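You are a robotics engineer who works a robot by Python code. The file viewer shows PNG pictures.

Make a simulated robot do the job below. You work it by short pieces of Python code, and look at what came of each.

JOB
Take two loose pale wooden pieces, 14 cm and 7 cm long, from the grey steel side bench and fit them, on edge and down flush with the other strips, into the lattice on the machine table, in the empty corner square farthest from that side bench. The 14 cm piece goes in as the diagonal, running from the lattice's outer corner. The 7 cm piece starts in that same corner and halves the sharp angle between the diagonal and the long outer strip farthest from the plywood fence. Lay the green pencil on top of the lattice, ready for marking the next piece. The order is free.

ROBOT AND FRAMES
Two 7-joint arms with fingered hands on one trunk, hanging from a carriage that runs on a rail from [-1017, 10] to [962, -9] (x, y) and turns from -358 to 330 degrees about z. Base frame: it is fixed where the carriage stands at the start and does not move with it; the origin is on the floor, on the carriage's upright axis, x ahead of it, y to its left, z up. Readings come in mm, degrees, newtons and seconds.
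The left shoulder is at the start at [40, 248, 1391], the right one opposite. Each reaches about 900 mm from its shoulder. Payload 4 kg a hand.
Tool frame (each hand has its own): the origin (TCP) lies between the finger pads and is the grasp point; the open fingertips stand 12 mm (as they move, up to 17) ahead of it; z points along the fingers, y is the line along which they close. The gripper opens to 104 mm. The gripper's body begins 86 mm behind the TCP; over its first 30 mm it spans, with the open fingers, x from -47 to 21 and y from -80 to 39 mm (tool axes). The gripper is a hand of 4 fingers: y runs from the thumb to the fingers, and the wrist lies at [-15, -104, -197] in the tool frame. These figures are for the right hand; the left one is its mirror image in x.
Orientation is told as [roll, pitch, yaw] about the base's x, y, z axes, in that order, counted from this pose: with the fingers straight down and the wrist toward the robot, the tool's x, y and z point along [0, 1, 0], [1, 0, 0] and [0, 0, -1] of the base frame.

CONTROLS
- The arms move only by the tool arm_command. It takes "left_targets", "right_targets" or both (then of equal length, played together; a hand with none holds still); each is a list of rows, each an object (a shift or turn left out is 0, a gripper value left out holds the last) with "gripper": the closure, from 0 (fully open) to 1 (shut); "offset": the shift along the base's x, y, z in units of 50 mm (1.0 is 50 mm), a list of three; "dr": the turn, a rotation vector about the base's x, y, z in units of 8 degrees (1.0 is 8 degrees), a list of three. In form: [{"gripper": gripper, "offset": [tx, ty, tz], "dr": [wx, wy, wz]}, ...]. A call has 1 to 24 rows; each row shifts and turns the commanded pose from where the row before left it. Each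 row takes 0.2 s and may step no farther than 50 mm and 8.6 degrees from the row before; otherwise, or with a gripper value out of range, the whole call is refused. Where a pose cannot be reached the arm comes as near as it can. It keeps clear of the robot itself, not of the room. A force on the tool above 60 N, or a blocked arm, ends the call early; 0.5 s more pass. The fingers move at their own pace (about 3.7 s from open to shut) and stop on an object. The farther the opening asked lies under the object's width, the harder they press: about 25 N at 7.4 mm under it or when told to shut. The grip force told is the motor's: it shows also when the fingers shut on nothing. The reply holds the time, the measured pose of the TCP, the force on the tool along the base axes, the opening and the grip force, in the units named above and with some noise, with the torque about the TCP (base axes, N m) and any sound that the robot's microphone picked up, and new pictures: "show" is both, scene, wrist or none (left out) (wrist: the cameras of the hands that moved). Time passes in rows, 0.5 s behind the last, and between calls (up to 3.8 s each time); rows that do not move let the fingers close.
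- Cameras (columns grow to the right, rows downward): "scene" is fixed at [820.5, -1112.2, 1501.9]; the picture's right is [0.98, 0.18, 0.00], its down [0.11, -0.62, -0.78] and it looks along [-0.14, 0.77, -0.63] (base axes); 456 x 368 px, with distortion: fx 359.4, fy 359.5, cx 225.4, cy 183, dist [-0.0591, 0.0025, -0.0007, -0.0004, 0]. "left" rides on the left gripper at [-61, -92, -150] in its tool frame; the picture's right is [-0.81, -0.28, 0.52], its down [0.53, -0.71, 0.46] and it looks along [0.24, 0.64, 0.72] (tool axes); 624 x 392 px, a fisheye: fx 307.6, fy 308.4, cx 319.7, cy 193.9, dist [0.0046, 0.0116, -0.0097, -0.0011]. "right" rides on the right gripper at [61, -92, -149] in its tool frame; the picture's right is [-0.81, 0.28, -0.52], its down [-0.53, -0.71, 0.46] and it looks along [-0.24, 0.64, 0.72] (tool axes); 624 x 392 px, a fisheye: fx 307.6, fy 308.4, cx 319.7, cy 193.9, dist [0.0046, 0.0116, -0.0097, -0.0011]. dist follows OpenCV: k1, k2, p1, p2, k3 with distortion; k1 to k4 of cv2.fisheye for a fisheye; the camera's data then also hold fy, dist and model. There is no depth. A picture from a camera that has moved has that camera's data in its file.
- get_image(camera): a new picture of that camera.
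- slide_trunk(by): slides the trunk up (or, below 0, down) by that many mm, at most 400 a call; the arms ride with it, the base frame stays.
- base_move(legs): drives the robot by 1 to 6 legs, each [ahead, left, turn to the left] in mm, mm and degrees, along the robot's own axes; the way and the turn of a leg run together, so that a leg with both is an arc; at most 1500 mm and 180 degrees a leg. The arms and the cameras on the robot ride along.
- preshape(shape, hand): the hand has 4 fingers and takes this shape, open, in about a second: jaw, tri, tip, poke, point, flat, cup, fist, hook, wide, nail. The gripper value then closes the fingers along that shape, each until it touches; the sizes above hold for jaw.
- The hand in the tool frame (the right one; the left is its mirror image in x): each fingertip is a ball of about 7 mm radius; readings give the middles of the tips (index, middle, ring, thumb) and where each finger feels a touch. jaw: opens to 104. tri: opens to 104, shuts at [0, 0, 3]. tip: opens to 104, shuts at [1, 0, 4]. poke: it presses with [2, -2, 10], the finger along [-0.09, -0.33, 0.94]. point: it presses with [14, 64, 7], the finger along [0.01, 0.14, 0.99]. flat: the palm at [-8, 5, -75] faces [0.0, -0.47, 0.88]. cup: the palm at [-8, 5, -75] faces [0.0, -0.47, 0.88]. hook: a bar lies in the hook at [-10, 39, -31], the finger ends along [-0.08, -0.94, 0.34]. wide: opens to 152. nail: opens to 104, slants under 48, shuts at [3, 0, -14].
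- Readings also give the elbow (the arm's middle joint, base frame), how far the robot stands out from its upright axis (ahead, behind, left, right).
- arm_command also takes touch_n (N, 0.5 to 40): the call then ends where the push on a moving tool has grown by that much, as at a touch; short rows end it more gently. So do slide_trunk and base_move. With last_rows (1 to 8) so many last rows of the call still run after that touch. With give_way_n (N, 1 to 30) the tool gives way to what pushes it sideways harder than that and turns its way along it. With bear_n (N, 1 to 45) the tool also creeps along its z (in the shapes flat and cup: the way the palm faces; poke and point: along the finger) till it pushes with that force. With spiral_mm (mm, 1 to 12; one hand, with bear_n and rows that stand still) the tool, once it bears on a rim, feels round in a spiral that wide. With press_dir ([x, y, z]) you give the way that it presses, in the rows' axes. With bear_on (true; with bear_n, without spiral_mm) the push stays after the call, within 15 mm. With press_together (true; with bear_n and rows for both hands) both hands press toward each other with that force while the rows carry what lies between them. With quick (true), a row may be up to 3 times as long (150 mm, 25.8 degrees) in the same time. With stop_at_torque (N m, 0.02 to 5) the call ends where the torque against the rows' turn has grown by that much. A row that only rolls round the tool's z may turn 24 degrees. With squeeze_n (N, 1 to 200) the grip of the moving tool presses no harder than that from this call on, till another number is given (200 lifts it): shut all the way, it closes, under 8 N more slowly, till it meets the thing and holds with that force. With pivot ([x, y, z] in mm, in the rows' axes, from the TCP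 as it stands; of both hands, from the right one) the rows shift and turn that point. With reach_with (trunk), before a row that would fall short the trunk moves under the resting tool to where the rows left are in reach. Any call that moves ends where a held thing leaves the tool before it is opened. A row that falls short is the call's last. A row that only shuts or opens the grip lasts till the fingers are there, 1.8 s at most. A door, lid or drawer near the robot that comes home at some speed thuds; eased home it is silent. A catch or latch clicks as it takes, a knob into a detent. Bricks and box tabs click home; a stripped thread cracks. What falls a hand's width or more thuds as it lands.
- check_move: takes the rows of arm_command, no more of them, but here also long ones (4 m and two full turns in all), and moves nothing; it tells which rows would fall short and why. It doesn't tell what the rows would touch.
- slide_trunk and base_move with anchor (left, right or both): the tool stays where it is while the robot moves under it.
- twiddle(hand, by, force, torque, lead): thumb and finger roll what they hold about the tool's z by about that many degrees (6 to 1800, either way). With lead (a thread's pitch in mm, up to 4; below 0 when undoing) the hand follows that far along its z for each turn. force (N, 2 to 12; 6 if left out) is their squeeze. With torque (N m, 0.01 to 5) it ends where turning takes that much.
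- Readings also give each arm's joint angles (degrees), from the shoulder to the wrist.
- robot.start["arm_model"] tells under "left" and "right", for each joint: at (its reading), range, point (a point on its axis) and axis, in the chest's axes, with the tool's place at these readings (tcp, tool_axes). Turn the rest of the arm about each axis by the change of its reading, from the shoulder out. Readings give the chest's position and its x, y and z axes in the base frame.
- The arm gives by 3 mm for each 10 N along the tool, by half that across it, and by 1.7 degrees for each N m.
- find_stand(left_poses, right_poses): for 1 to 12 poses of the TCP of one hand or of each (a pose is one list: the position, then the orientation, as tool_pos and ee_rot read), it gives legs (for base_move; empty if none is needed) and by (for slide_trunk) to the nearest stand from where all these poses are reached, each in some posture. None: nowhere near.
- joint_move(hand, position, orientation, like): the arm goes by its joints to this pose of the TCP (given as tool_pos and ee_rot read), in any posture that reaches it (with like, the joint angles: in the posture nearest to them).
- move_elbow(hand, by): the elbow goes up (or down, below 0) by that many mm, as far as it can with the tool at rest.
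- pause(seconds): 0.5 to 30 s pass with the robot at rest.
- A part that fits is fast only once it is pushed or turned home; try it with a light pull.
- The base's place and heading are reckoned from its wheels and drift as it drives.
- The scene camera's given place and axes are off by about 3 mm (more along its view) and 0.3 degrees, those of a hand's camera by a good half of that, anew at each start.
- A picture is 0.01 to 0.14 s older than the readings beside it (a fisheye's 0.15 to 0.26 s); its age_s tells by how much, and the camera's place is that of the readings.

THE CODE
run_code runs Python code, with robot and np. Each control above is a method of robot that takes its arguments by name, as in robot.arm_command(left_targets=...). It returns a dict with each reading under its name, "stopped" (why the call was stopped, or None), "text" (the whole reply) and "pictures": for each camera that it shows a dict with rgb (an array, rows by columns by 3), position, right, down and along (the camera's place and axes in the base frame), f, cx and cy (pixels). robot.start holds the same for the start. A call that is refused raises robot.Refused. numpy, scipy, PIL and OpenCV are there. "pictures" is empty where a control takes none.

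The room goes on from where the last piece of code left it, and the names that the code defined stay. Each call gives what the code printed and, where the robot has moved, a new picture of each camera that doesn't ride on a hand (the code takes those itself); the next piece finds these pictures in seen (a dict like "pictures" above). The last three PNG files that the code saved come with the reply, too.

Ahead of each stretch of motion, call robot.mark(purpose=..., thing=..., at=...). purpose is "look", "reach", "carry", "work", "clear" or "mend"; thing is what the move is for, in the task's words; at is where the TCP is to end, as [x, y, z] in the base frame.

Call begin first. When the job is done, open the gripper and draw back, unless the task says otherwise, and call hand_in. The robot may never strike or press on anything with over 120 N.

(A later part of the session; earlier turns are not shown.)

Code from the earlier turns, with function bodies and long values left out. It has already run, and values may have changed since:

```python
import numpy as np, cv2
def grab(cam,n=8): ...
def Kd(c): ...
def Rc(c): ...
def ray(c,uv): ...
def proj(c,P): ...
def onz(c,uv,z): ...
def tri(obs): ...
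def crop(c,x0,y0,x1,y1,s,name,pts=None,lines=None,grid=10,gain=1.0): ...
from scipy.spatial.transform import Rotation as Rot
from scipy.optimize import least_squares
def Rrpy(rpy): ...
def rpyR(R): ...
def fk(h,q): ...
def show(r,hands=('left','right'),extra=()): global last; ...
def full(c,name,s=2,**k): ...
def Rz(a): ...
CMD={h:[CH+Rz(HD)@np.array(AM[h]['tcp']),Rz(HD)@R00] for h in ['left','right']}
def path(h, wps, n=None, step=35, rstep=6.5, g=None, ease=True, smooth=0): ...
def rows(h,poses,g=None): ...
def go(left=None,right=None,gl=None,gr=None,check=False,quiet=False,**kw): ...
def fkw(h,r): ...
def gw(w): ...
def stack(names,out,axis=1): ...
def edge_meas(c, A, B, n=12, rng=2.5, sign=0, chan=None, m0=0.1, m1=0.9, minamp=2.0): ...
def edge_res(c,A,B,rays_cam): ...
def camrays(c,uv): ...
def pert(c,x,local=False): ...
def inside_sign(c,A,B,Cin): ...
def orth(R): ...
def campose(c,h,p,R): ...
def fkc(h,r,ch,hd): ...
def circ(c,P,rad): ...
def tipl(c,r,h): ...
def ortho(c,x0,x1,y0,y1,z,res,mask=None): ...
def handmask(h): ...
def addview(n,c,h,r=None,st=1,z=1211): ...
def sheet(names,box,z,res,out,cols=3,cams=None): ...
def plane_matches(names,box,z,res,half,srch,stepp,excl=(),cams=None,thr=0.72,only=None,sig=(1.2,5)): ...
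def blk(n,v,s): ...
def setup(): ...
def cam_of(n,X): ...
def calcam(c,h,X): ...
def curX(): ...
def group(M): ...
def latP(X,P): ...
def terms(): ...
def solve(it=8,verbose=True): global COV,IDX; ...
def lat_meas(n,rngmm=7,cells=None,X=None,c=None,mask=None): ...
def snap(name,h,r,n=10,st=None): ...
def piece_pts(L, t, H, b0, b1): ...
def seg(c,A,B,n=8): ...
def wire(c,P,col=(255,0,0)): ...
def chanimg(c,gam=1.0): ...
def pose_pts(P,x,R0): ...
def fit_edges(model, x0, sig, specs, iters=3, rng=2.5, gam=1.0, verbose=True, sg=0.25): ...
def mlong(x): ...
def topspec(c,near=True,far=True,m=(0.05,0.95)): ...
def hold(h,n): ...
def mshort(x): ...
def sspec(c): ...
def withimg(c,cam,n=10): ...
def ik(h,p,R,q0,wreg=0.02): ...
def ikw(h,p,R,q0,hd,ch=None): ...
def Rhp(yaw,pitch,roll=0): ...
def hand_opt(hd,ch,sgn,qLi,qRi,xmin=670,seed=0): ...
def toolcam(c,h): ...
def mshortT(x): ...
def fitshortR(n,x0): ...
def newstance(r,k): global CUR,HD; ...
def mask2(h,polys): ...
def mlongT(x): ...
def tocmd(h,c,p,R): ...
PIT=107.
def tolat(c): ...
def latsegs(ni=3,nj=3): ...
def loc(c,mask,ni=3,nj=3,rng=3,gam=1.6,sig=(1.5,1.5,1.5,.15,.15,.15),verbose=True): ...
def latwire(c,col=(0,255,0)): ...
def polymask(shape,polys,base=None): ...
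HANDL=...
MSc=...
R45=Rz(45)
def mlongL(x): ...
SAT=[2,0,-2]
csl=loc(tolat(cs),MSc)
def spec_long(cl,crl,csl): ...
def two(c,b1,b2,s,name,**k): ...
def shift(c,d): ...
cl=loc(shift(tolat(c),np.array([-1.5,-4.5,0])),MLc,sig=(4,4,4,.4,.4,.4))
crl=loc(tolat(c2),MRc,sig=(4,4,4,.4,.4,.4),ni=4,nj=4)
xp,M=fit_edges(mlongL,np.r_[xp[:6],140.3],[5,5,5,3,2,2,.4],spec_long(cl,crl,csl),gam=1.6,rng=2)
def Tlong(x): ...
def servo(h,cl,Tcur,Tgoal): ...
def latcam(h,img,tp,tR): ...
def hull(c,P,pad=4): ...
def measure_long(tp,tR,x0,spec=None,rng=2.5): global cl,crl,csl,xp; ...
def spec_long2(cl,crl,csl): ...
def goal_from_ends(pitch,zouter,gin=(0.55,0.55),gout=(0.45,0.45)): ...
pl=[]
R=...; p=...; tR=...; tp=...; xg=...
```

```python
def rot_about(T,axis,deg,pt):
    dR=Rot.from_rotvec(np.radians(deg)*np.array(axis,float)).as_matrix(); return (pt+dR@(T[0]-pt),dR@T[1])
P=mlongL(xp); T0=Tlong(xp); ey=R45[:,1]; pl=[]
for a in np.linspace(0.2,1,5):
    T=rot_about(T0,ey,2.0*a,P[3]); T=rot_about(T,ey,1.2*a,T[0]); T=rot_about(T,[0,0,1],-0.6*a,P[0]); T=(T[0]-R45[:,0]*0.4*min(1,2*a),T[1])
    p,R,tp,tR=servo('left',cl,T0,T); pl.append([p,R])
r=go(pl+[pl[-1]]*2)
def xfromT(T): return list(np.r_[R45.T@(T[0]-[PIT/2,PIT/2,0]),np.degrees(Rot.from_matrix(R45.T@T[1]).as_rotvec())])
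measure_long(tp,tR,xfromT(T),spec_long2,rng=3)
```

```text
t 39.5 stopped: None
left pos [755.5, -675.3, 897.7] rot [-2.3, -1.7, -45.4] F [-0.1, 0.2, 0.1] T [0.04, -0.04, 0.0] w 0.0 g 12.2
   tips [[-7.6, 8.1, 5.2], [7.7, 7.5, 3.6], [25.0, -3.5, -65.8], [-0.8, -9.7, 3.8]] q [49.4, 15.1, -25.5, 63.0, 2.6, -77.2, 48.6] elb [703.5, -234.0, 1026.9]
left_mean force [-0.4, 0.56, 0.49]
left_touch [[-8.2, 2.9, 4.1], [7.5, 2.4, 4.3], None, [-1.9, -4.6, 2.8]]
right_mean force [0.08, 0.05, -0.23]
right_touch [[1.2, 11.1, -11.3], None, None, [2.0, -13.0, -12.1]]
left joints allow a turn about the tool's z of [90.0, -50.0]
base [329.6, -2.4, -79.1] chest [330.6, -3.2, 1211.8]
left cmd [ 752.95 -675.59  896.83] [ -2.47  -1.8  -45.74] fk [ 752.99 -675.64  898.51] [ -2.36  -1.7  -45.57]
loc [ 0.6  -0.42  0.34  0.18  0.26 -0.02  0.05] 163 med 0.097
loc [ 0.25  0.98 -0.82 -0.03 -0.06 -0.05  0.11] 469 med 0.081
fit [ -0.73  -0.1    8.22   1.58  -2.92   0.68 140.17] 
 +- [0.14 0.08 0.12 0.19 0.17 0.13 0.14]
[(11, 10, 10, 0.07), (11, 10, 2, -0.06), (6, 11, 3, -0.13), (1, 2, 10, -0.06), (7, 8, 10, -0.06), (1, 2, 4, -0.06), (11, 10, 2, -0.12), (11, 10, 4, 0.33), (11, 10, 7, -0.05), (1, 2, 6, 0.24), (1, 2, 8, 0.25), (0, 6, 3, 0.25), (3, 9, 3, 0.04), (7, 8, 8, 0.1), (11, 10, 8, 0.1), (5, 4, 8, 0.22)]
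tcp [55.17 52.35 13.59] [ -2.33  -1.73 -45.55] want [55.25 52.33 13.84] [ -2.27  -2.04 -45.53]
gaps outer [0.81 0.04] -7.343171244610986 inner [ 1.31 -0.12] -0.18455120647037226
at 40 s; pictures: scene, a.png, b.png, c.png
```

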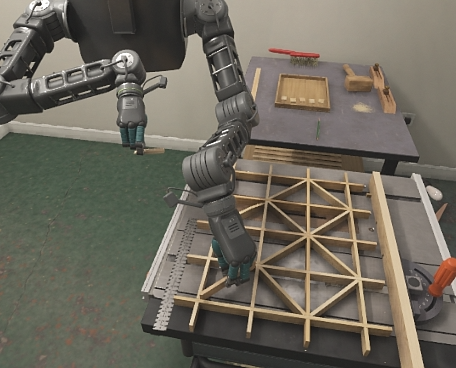

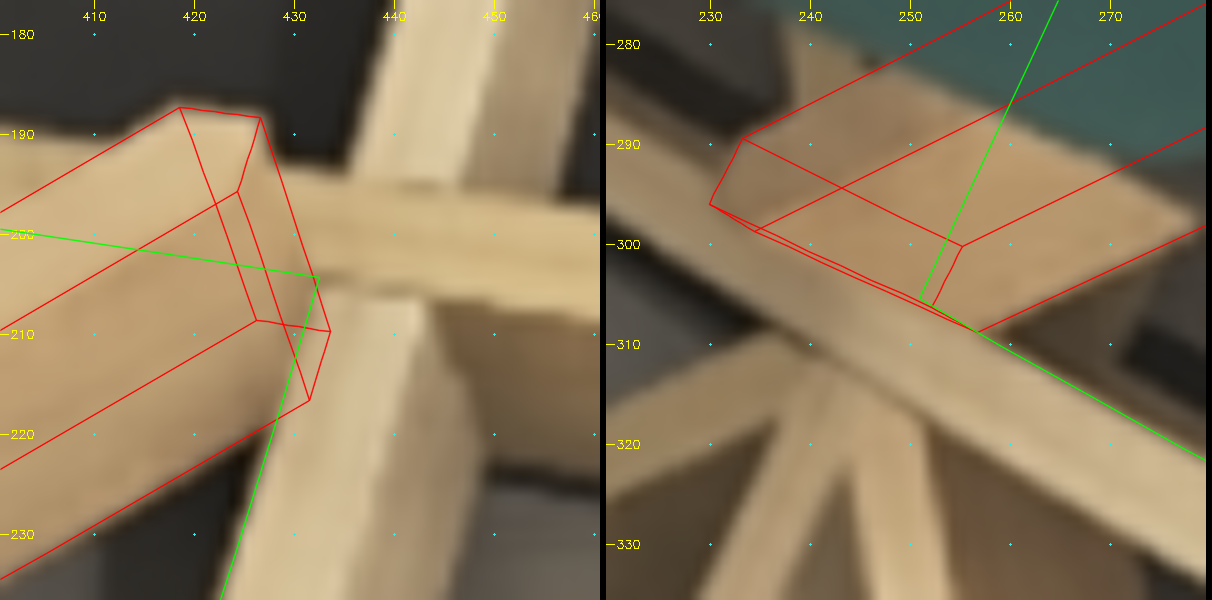

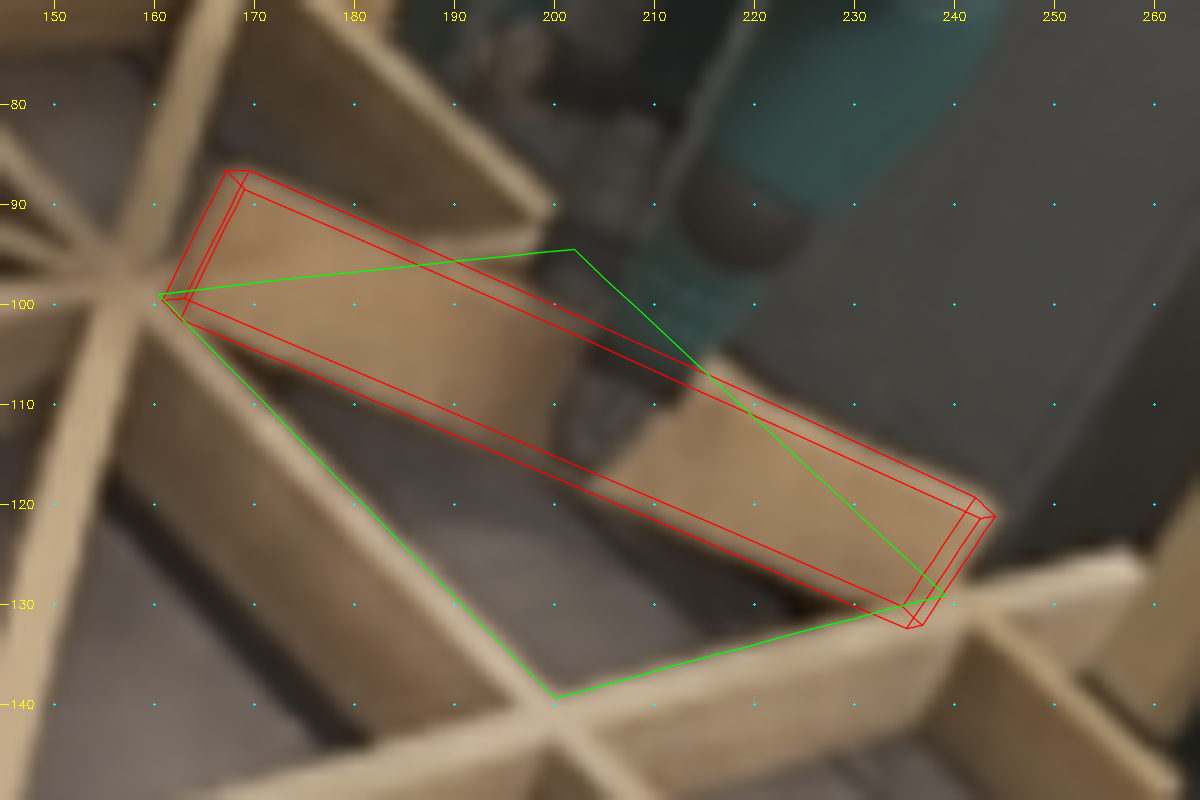

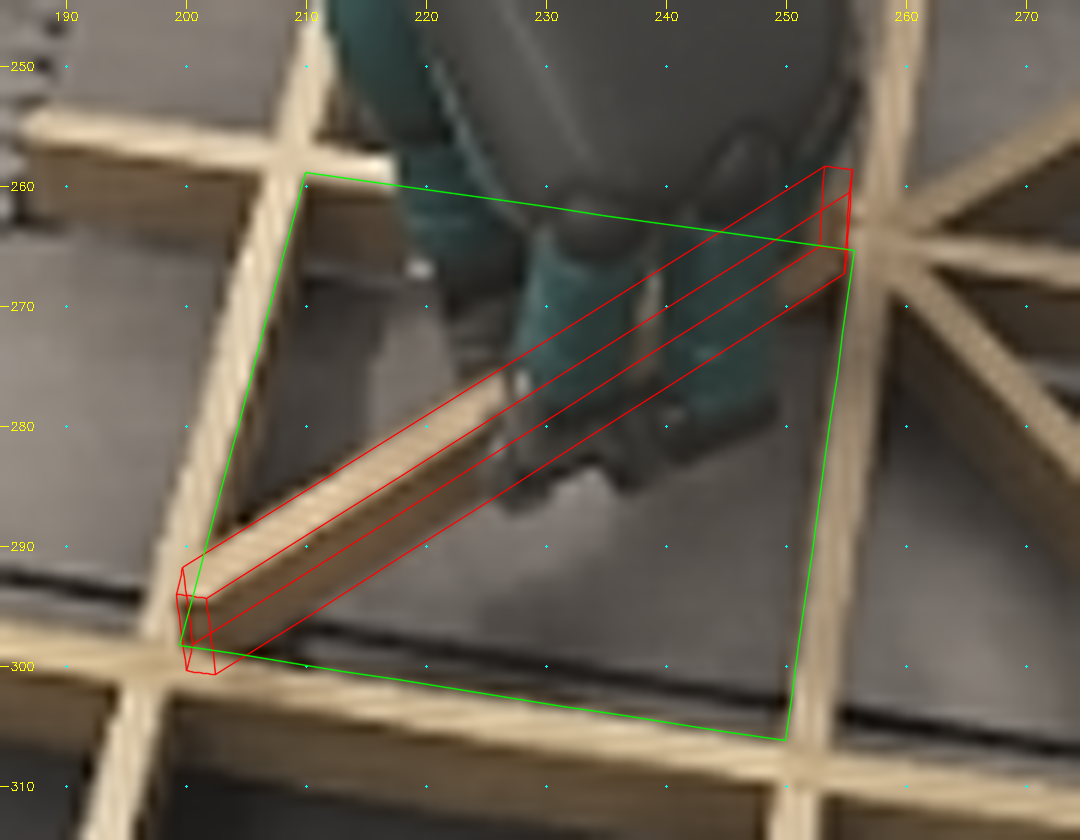

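```python
P=mlongL(xp); T0=Tlong(xp); pl=[]
for a in (0.5,1):
    T=rot_about(T0,ey,-0.55*a,P[0]); T=rot_about(T,[0,0,1],-0.25*a,T[0])
    p,R,tp,tR=servo('left',cl,T0,T); pl.append([p,R])
r=go(pl+[pl[-1]]*2)
measure_long(tp,tR,xfromT(T),spec_long2,rng=3)
```

```text
t 40.4 stopped: None
left pos [755.2, -674.6, 898.4] rot [-2.2, -1.7, -45.9] F [-0.5, 0.3, 0.0] T [0.02, -0.04, 0.02] w 0.0 g 11.7
   tips [[-7.6, 8.1, 5.2], [7.7, 7.5, 3.6], [25.0, -3.5, -65.8], [-0.8, -9.7, 3.8]] q [49.4, 15.3, -25.5, 63.2, 2.9, -77.2, 48.1] elb [701.8, -233.3, 1027.3]
left_mean force [0.02, 0.53, 0.61]
left_touch [[-8.5, 3.3, 3.0], [7.8, 3.1, 3.7], None, [-0.9, -4.5, 2.8]]
right_mean force [-0.04, 0.47, -0.18]
right_touch [[0.1, 11.2, -11.3], None, None, [1.6, -13.5, -11.3]]
left joints allow a turn about the tool's z of [90.0, -50.0]
base [329.6, -2.4, -79.1] chest [330.7, -3.2, 1211.8]
left cmd [ 752.8  -675.75  897.51] [ -1.92  -1.79 -46.  ] fk [ 753.83 -675.25  899.52] [ -2.24  -1.71 -45.99]
loc [ 0.89  1.55  1.09 -0.31  0.3  -0.26  0.03] 167 med 0.098
loc [ 0.23 -0.04 -0.15 -0.03 -0.01 -0.01  0.11] 476 med 0.078
fit [ -0.91  -0.13   9.34   1.32  -2.06   0.8  140.18] 
 +- [0.14 0.09 0.12 0.19 0.17 0.13 0.13]
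[(11, 10, 10, 0.04), (11, 10, 2, -0.06), (6, 11, 3, -0.1), (1, 2, 10, -0.04), (7, 8, 10, -0.05), (1, 2, 4, -0.12), (11, 10, 2, 0.1), (11, 10, 4, 0.36), (11, 10, 7, -0.07), (1, 2, 6, 0.28), (1, 2, 8, 0.24), (0, 6, 3, 0.16), (3, 9, 3, 0.03), (7, 8, 8, 0.09), (11, 10, 8, 0.09), (5, 4, 8, 0.21)]
tcp [55.01 52.45 14.96] [ -2.2   -1.74 -46.06] want [55.03 52.19 14.27] [ -1.78  -1.72 -45.81]
gaps outer [ 0.7  -0.43] -5.179856658574174 inner [1.59 0.04] -0.12100073324945271
at 40 s; pictures: scene, a.png, b.png, c.png
```

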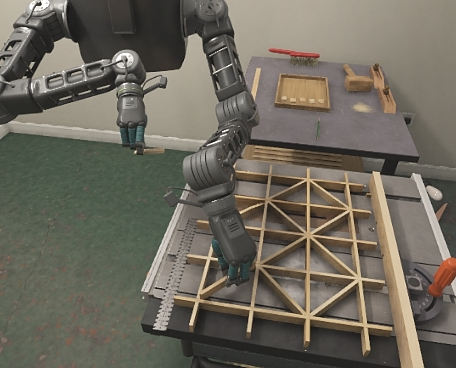

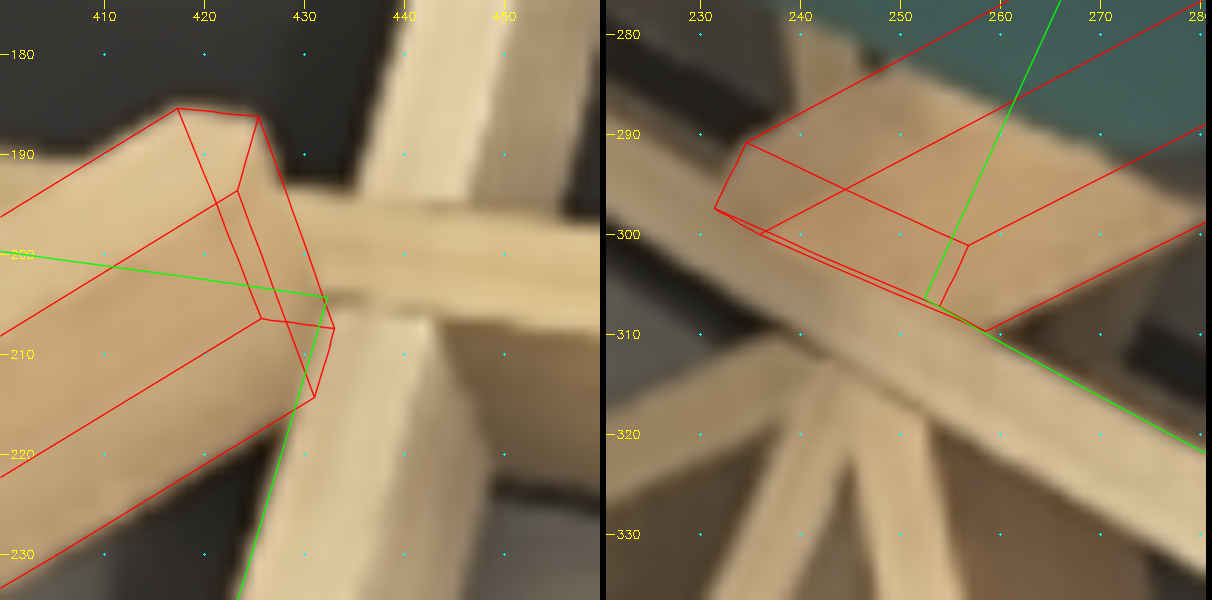

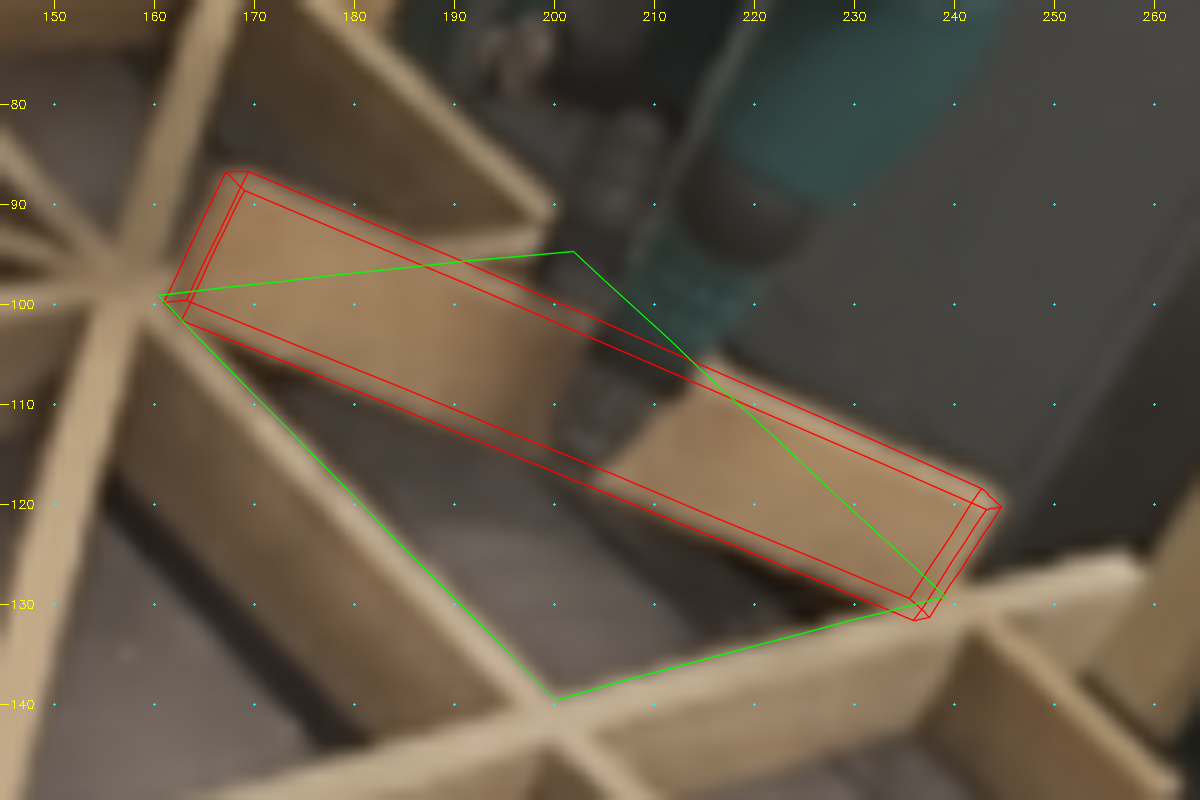

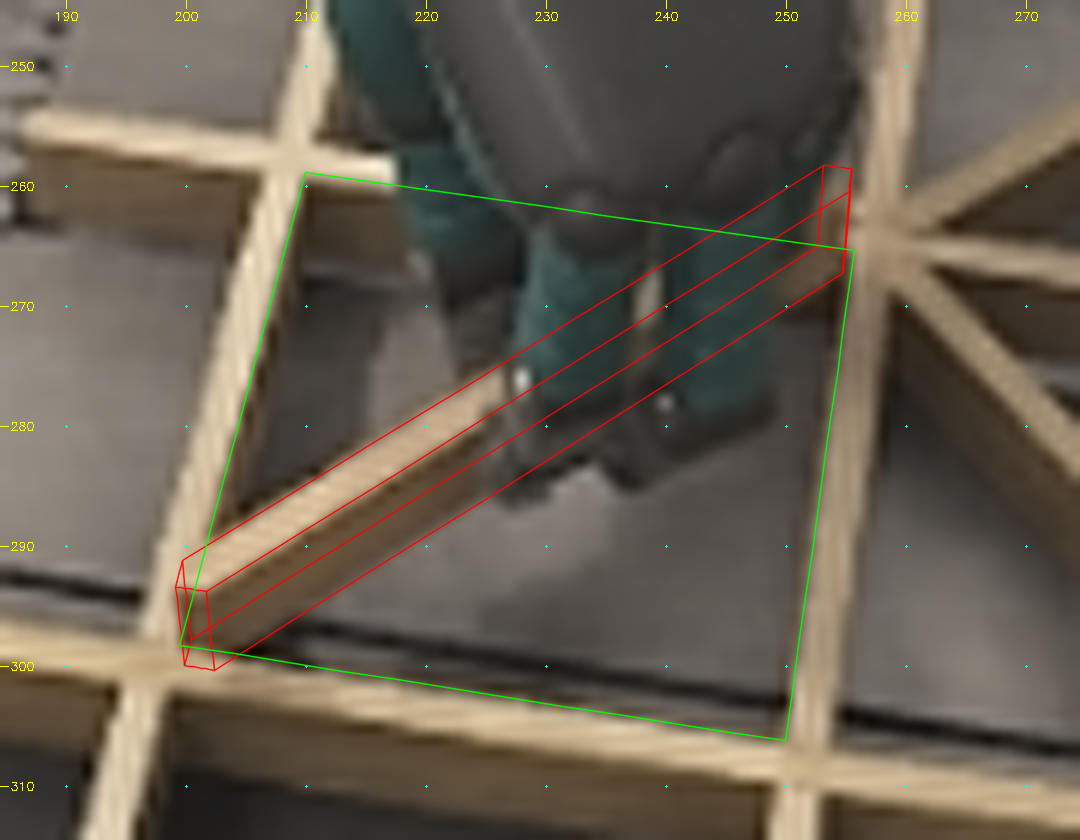

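```python
csl_=loc(csl,MSc,sig=(2,2,2,.2,.2,.2)); print('lattice shift seen by scene',proj(csl_,[53,53,0])-proj(csl,[53,53,0]))
T0=Tlong(xp); pl=[]
for a in (0.25,0.5,0.75,1):
    T=rot_about(T0,[0,0,1],-1.6*a,T0[0]); T=(T[0]+np.array([-0.15,0,0])*a,T[1])
    p,R,tp,tR=servo('left',cl,T0,T); pl.append([p,R])
r=go(pl+[pl[-1]]*2)
measure_long(tp,tR,[-0.7,0,9.3,0.5,-1.2,0],spec_long2,rng=3.5)
```

```text
loc [ 1.76  0.83 -0.59  0.02  0.19 -0.05 -0.01] 329 med 0.069
lattice shift seen by scene [-0.13  0.35]
t 41.7 stopped: None
left pos [755.1, -674.7, 898.6] rot [-2.0, -1.7, -47.4] F [0.4, -0.2, -0.3] T [0.08, -0.04, 0.04] w 1.2 g 12.0
   tips [[-9.6, 6.3, 4.3], [9.2, 7.1, 4.4], [25.0, -3.5, -65.8], [-0.8, -10.0, 3.0]] q [49.2, 15.5, -25.5, 63.4, 3.6, -76.7, 46.6] elb [706.5, -231.3, 1024.9]
left_mean force [0.3, -0.23, 0.1]
left_touch [[-9.7, 3.1, 3.8], [10.3, 2.3, 2.5], None, [-1.3, -5.2, 2.5]]
right_mean force [-0.41, 0.08, 0.51]
right_touch [[1.0, 10.5, -11.0], None, None, [2.0, -12.6, -12.2]]
left joints allow a turn about the tool's z of [90.0, -50.0]
base [329.6, -2.4, -79.1] chest [330.6, -3.2, 1211.9]
left cmd [ 752.64 -675.8   897.51] [ -1.92  -1.79 -47.6 ] fk [ 753.01 -674.98  898.24] [ -1.94  -1.64 -47.51]
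loc [-0.21  0.06 -0.92 -0.07 -0.25  0.09 -0.  ] 161 med 0.1
loc [ 0.47  0.13 -0.52 -0.06 -0.01  0.02  0.11] 485 med 0.081
fit [ -1.01   0.28   9.77   0.21  -1.92   0.68 140.02] 
 +- [0.22 0.09 0.12 0.18 0.17 0.13 0.25]
[(11, 10, 10, 0.07), (11, 10, 2, -0.26), (6, 11, 3, -0.35), (1, 2, 10, -0.04), (7, 8, 10, -0.02), (1, 2, 4, -0.1), (11, 10, 2, -0.11), (11, 10, 4, 0.23), (11, 10, 7, -0.06), (1, 2, 6, 0.22), (1, 2, 8, 0.18), (0, 6, 3, 0.33), (3, 9, 3, 0.24), (7, 8, 8, 0.08), (11, 10, 8, 0.07), (5, 4, 7, 0.16)]
tcp [55.36 52.43 14.55] [ -2.06  -1.96 -47.58] want [54.85 52.39 14.96] [ -2.2   -1.74 -47.66]
gaps outer [ 0.44 -0.25] -4.576030049396223 inner [1.77 0.14] 0.12006651181962269
at 42 s; pictures: scene, a.png, b.png, c.png
```

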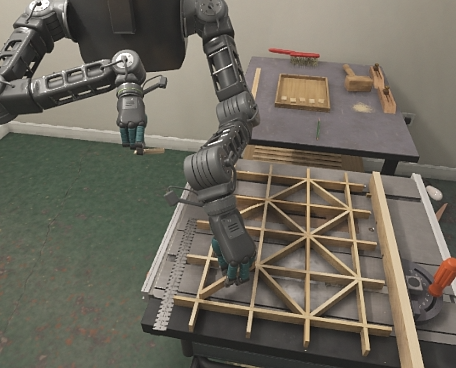

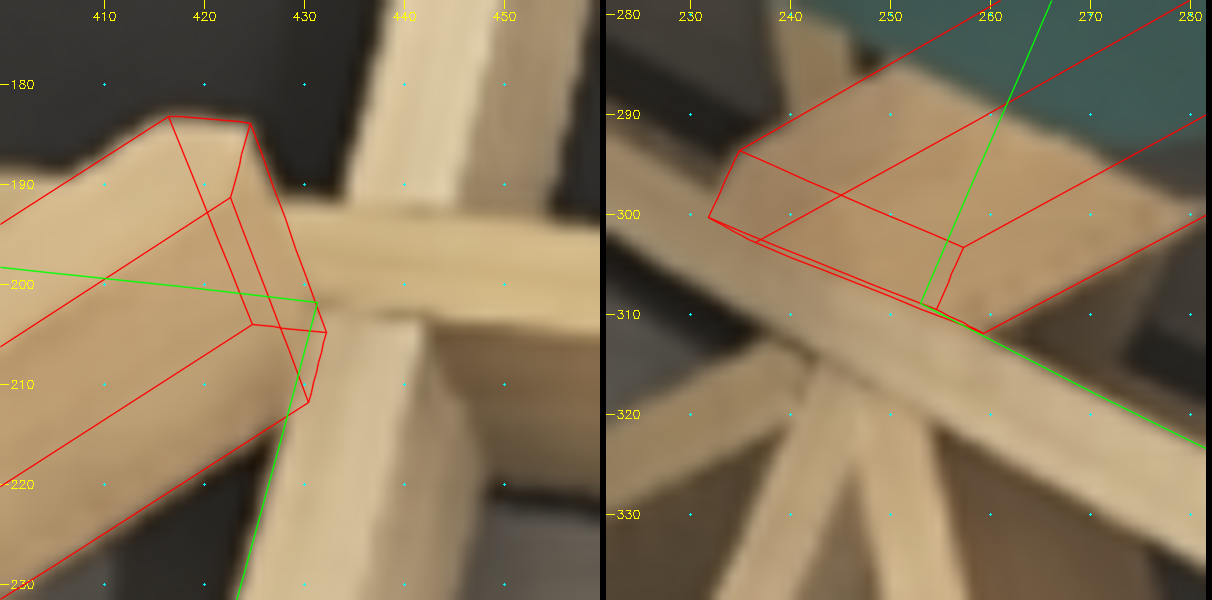

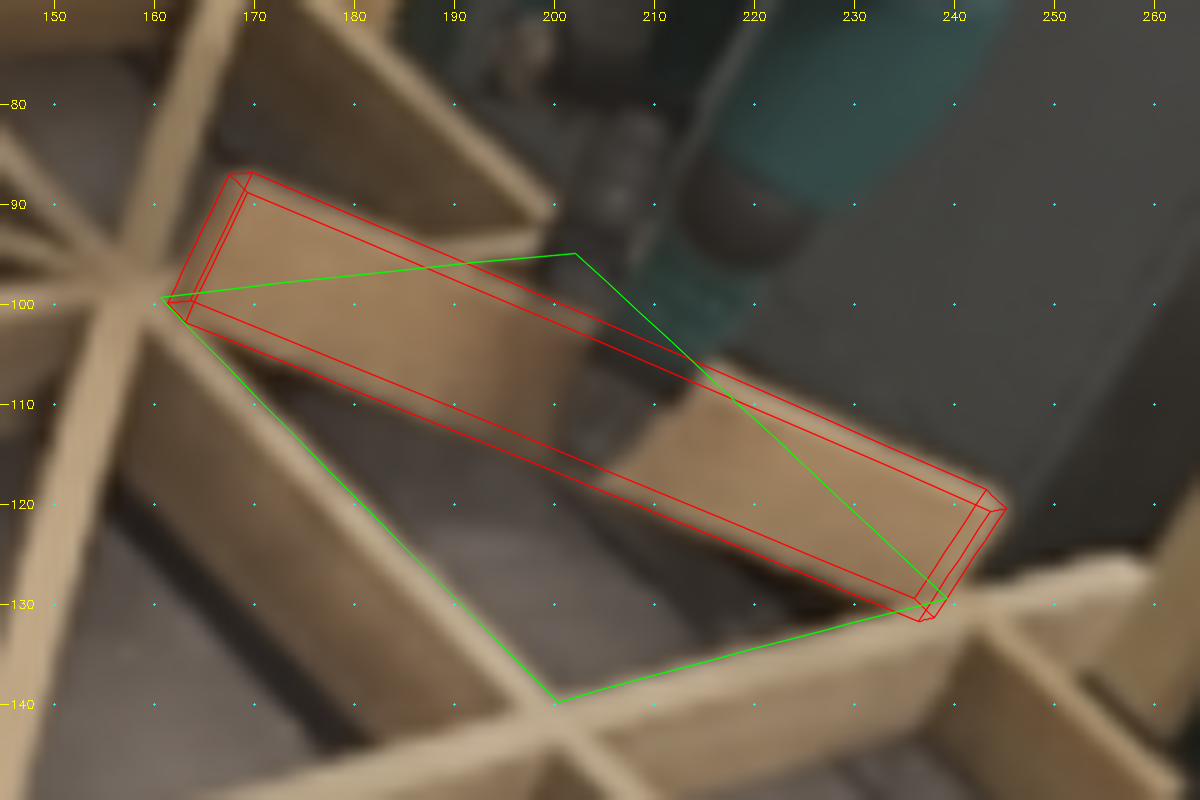

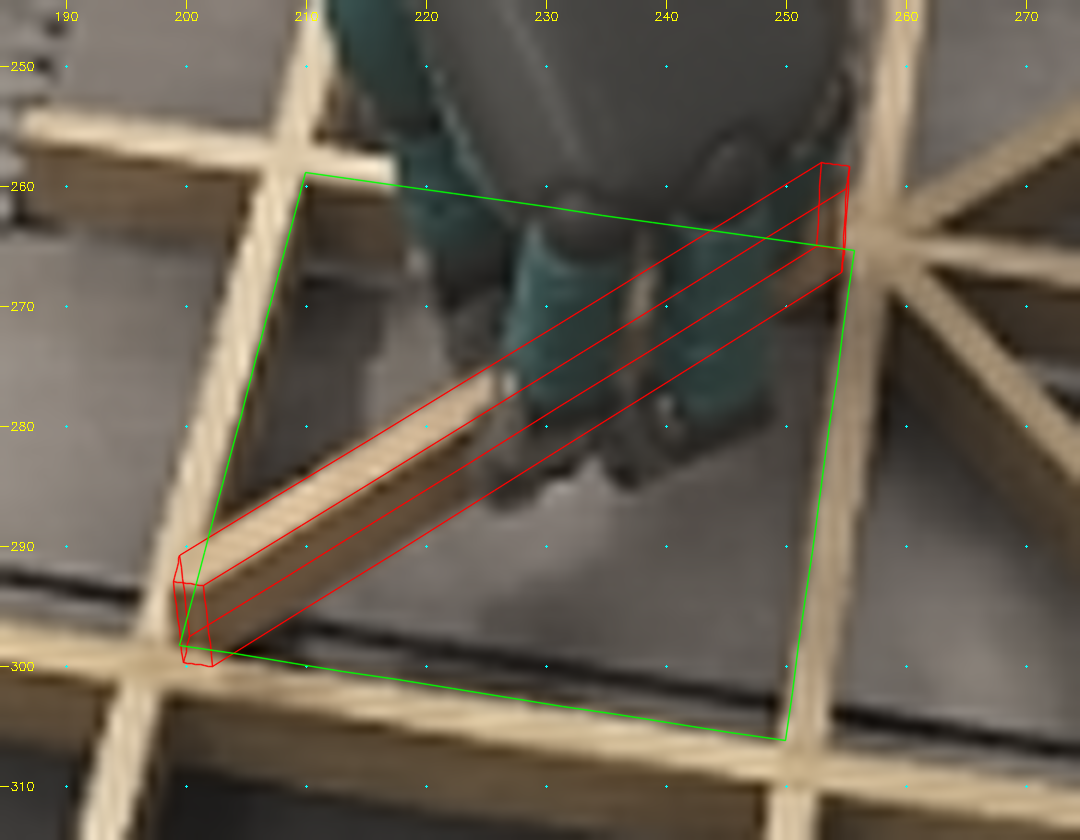

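```python
def strip_offsets(c,mask,ni=3,nj=3,gam=1.6):
    cg=chanimg(c,gam); S=latsegs(ni,nj)
    for k in range(0,len(S),2):
        o=[]
        for A,B,Ci in S[k:k+2]:
            if (A-c['position'])@Rc(c)[2]<20: o.append(None); continue
            ax=0 if A[0]==B[0] else 1
            uv=edge_meas(cg,A,B,int(np.linalg.norm(B-A)/3),2,inside_sign(c,A,B,Ci),[.6,.5,-.1],0,1,3)
            if len(uv): uv=uv[mask[uv[:,1].round().astype(int),uv[:,0].round().astype(int)]>0]
            if len(uv)>2: d=onz(c,uv,0)[:,ax]-A[ax]; o.append((round(float(np.median(d)),2),len(d)))
            else: o.append(None)
        if any(o): print('xy'[ax],'=',Ci[ax],'span',A[1-ax],B[1-ax],o)
strip_offsets(cl,polymask((392,624),[HANDL,hull(cl,mlongL(xp),6)]))
csl=loc(csl,MSc,sig=(2,2,2,.3,.3,.3),ni=4,nj=5); strip_offsets(csl,MSc)
xp,M=fit_edges(mlongL,np.r_[xp[:6],140.2],[3,3,3,2,2,2,.15],spec_long2(cl,crl,csl),gam=1.6,rng=2)
P=mlongL(xp);print('gaps outer',P[0][:2]-3.5,P[0][2],'inner',103.5-P[3][:2],P[3][2])
def enh(c):
    o=dict(c); o['rgb']=np.clip((c['rgb']-[70,55,35])*1.7,0,255); return o
cl=withimg(cl,'left',30)
two(enh(cl),(400,175,450,225),(228,280,278,330),13,'a.png',grid=0)
crop(cl,200,130,500,392,4,'b.png',grid=0)
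```

```text
x = 0.0 span -45.0 -10.0 [(-0.22, 11), (-0.16, 11)]
x = 0.0 span 16.0 91.0 [(-0.05, 25), (0.1, 25)]
x = 107.0 span -45.0 -10.0 [(-0.12, 10), (0.24, 9)]
x = 107.0 span 123.0 198.0 [(-0.14, 15), (0.13, 16)]
y = 0.0 span -45.0 -10.0 [(0.09, 11), (0.08, 11)]
y = 0.0 span 16.0 91.0 [(0.18, 20), (0.08, 15)]
y = 107.0 span -45.0 -10.0 [(0.0, 7), None]
y = 107.0 span 16.0 91.0 [(0.03, 25), (-0.05, 25)]
y = 107.0 span 123.0 198.0 [(0.04, 7), (-0.01, 12)]
y = 214.0 span 123.0 198.0 [(-0.75, 8), (-0.77, 5)]
loc [4.61 0.1  0.46 0.01 0.32 0.08 0.01] 815 med 0.09
x = 0.0 span -45.0 -10.0 [(-0.43, 11), (-0.41, 11)]
x = 0.0 span 16.0 91.0 [(-0.31, 17), (-0.2, 15)]
x = 0.0 span 123.0 198.0 [(-0.45, 8), (-0.02, 4)]
x = 107.0 span -45.0 -10.0 [(-0.04, 11), (0.16, 11)]
x = 107.0 span 16.0 91.0 [(0.03, 21), (0.19, 25)]
x = 107.0 span 123.0 198.0 [(-0.02, 9), (0.01, 25)]
x = 214.0 span -45.0 -10.0 [(-1.82, 11), (0.01, 11)]
x = 214.0 span 16.0 91.0 [(-0.02, 25), (0.37, 25)]
x = 214.0 span 123.0 198.0 [(0.61, 25), (-0.4, 25)]
y = 0.0 span -45.0 -10.0 [(-0.44, 11), (-0.66, 11)]
y = 0.0 span 16.0 91.0 [(-0.25, 25), (-0.3, 25)]
y = 0.0 span 123.0 198.0 [(-0.15, 25), (0.1, 24)]
y = 107.0 span -45.0 -10.0 [(-0.39, 11), (-0.06, 11)]
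y = 107.0 span 123.0 198.0 [(0.11, 25), (-0.05, 21)]
y = 214.0 span -45.0 -10.0 [(0.28, 3), (-0.08, 3)]
y = 214.0 span 16.0 91.0 [(0.09, 6), (0.08, 8)]
y = 214.0 span 123.0 198.0 [(0.22, 25), (0.03, 25)]
fit [ -1.01   0.31   9.8    0.22  -1.87   0.64 140.02] 
 +- [0.22 0.09 0.12 0.18 0.17 0.13 0.25]
[(11, 10, 10, 0.07), (11, 10, 2, -0.26), (6, 11, 3, -0.35), (1, 2, 10, -0.03), (7, 8, 10, -0.01), (1, 2, 4, -0.1), (11, 10, 2, -0.11), (11, 10, 4, 0.2), (11, 10, 7, -0.05), (1, 2, 6, 0.2), (1, 2, 8, 0.17), (0, 6, 3, 0.32), (3, 9, 3, 0.24), (7, 8, 8, 0.07), (11, 10, 8, 0.09), (5, 4, 7, 0.1)]
gaps outer [ 0.39 -0.21] -4.479147507685026 inner [1.76 0.16] 0.09103130528653836
at 42 s; pictures: a.png, b.png
```

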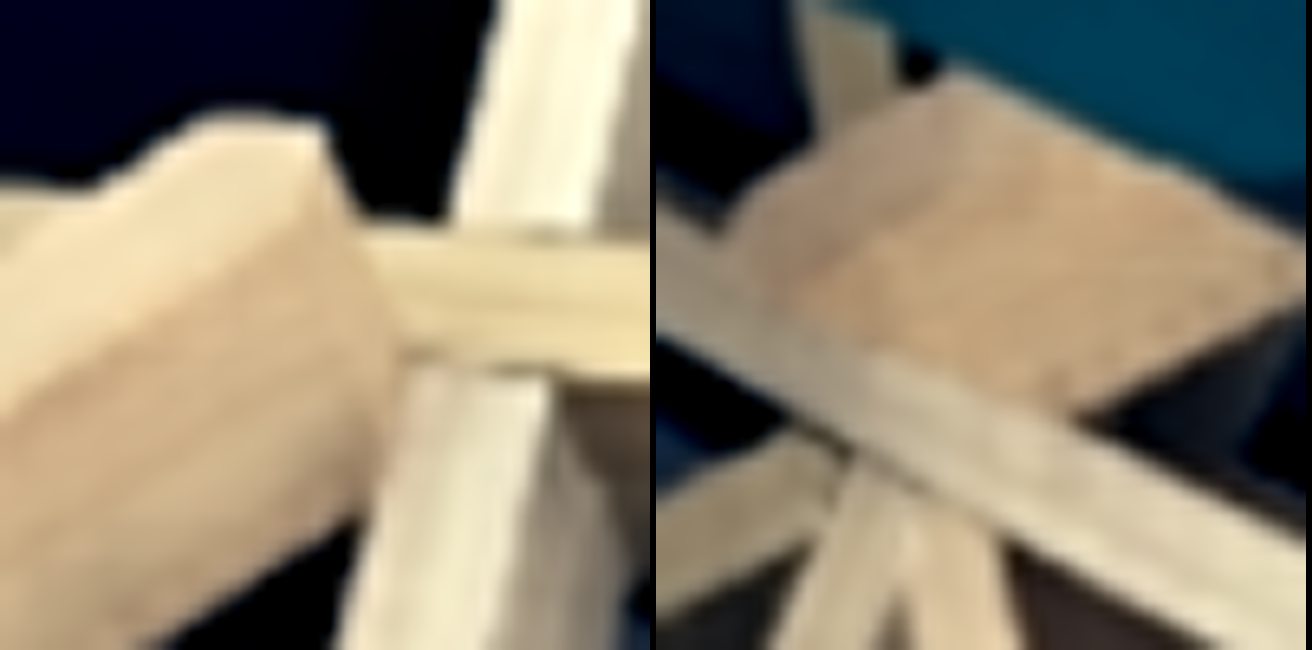

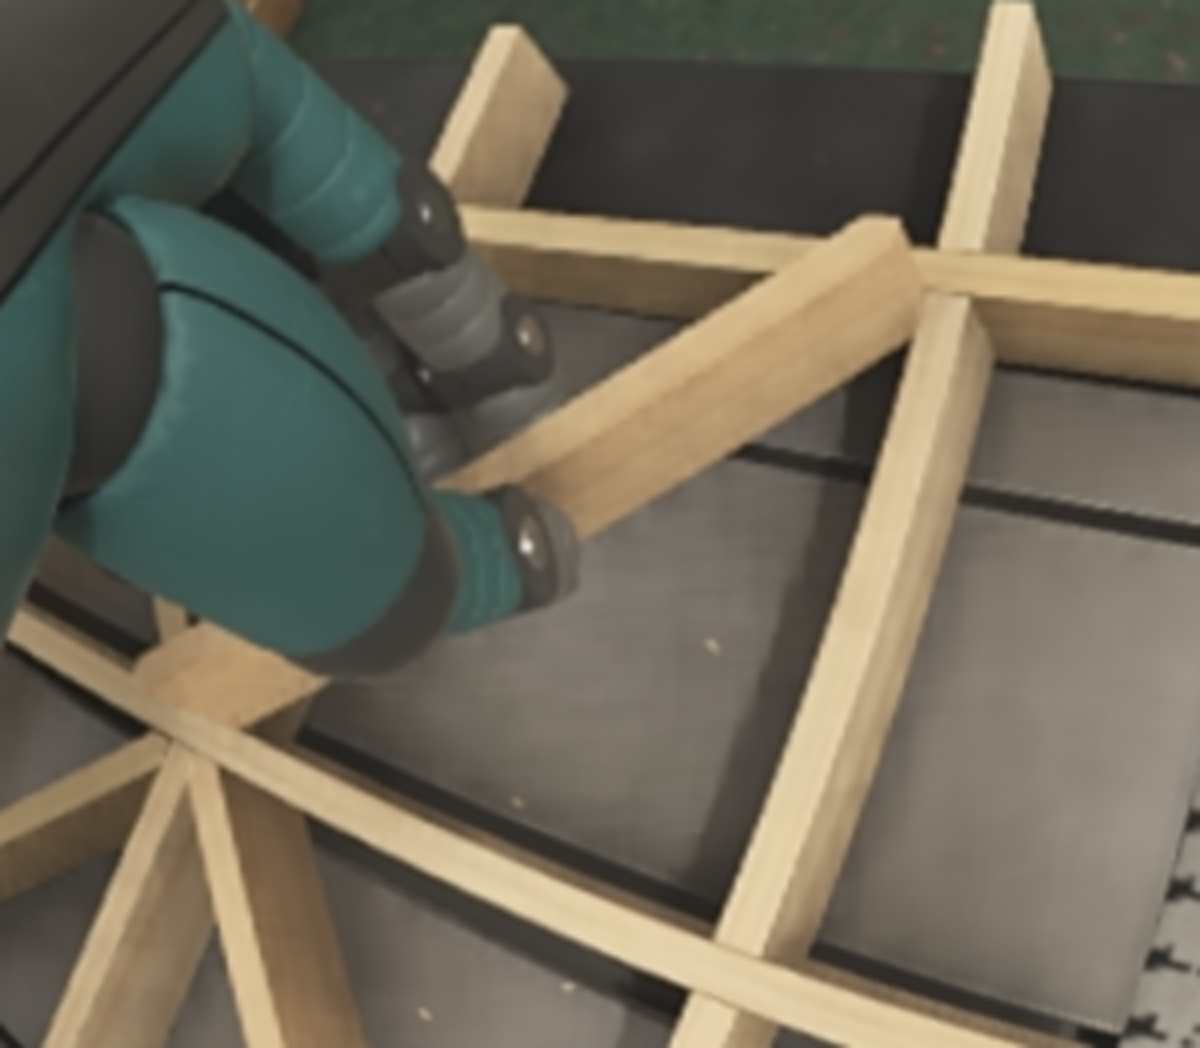

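```python
p=CMD['left'][0]+[0.75,-0.35,-0.3]; R=CMD['left'][1]
pl=path('left',[(p,R)],n=3,ease=False); r=go(pl+[pl[-1]]*2)
measure_long(cl['tp']+[0.75,-0.35,-0.3],cl['tR'],[-0.7,0,9.3,0.3,-1.0,0],spec_long2,rng=3.5)
```

```text
t 42.8 stopped: None
left pos [755.4, -674.6, 897.9] rot [-2.0, -1.7, -47.4] F [-0.4, 0.3, 0.7] T [0.02, -0.02, -0.01] w 0.9 g 12.3
   tips [[-10.1, 8.5, 4.2], [7.8, 7.5, 4.6], [25.0, -3.5, -65.8], [-0.8, -10.0, 3.0]] q [49.2, 15.5, -25.5, 63.4, 3.6, -76.7, 46.7] elb [706.5, -231.3, 1024.9]
left_mean force [0.21, 0.08, 0.74]
left_touch [[-9.9, 2.8, 4.8], [8.0, 2.3, 3.7], None, [-1.3, -4.1, 3.4]]
right_mean force [0.01, 0.06, 0.13]
right_touch [[0.4, 10.9, -11.3], None, None, [1.9, -12.9, -11.3]]
left joints allow a turn about the tool's z of [90.0, -50.0]
base [329.6, -2.4, -79.1] chest [330.7, -3.2, 1211.9]
left cmd [ 753.39 -676.15  897.21] [ -1.92  -1.79 -47.6 ] fk [ 752.98 -675.04  898.26] [ -2.01  -1.64 -47.43]
loc [-0.26  0.15 -0.06  0.05  0.07  0.06  0.02] 161 med 0.103
loc [-0.29 -0.13  0.01  0.01 -0.03  0.02  0.1 ] 486 med 0.079
fit [ -0.99   0.01   9.17   1.26  -2.36   0.56 140.08] 
 +- [0.18 0.09 0.12 0.18 0.17 0.13 0.19]
[(11, 10, 10, 0.05), (11, 10, 2, -0.16), (6, 11, 3, -0.27), (1, 2, 10, -0.04), (7, 8, 10, -0.03), (1, 2, 4, -0.12), (11, 10, 2, -0.09), (11, 10, 4, 0.33), (11, 10, 7, -0.03), (1, 2, 6, 0.28), (1, 2, 8, 0.21), (0, 6, 3, 0.3), (3, 9, 3, 0.17), (7, 8, 8, 0.1), (11, 10, 8, 0.11), (5, 4, 7, 0.16)]
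tcp [55.69 52.48 14.02] [ -2.08  -1.88 -47.52] want [56.11 52.08 14.25] [ -2.06  -1.96 -47.58]
gaps outer [ 0.44 -0.1 ] -5.714361674924069 inner [1.52 0.21] 0.08022144520125529
at 43 s; pictures: scene, a.png, b.png, c.png
```

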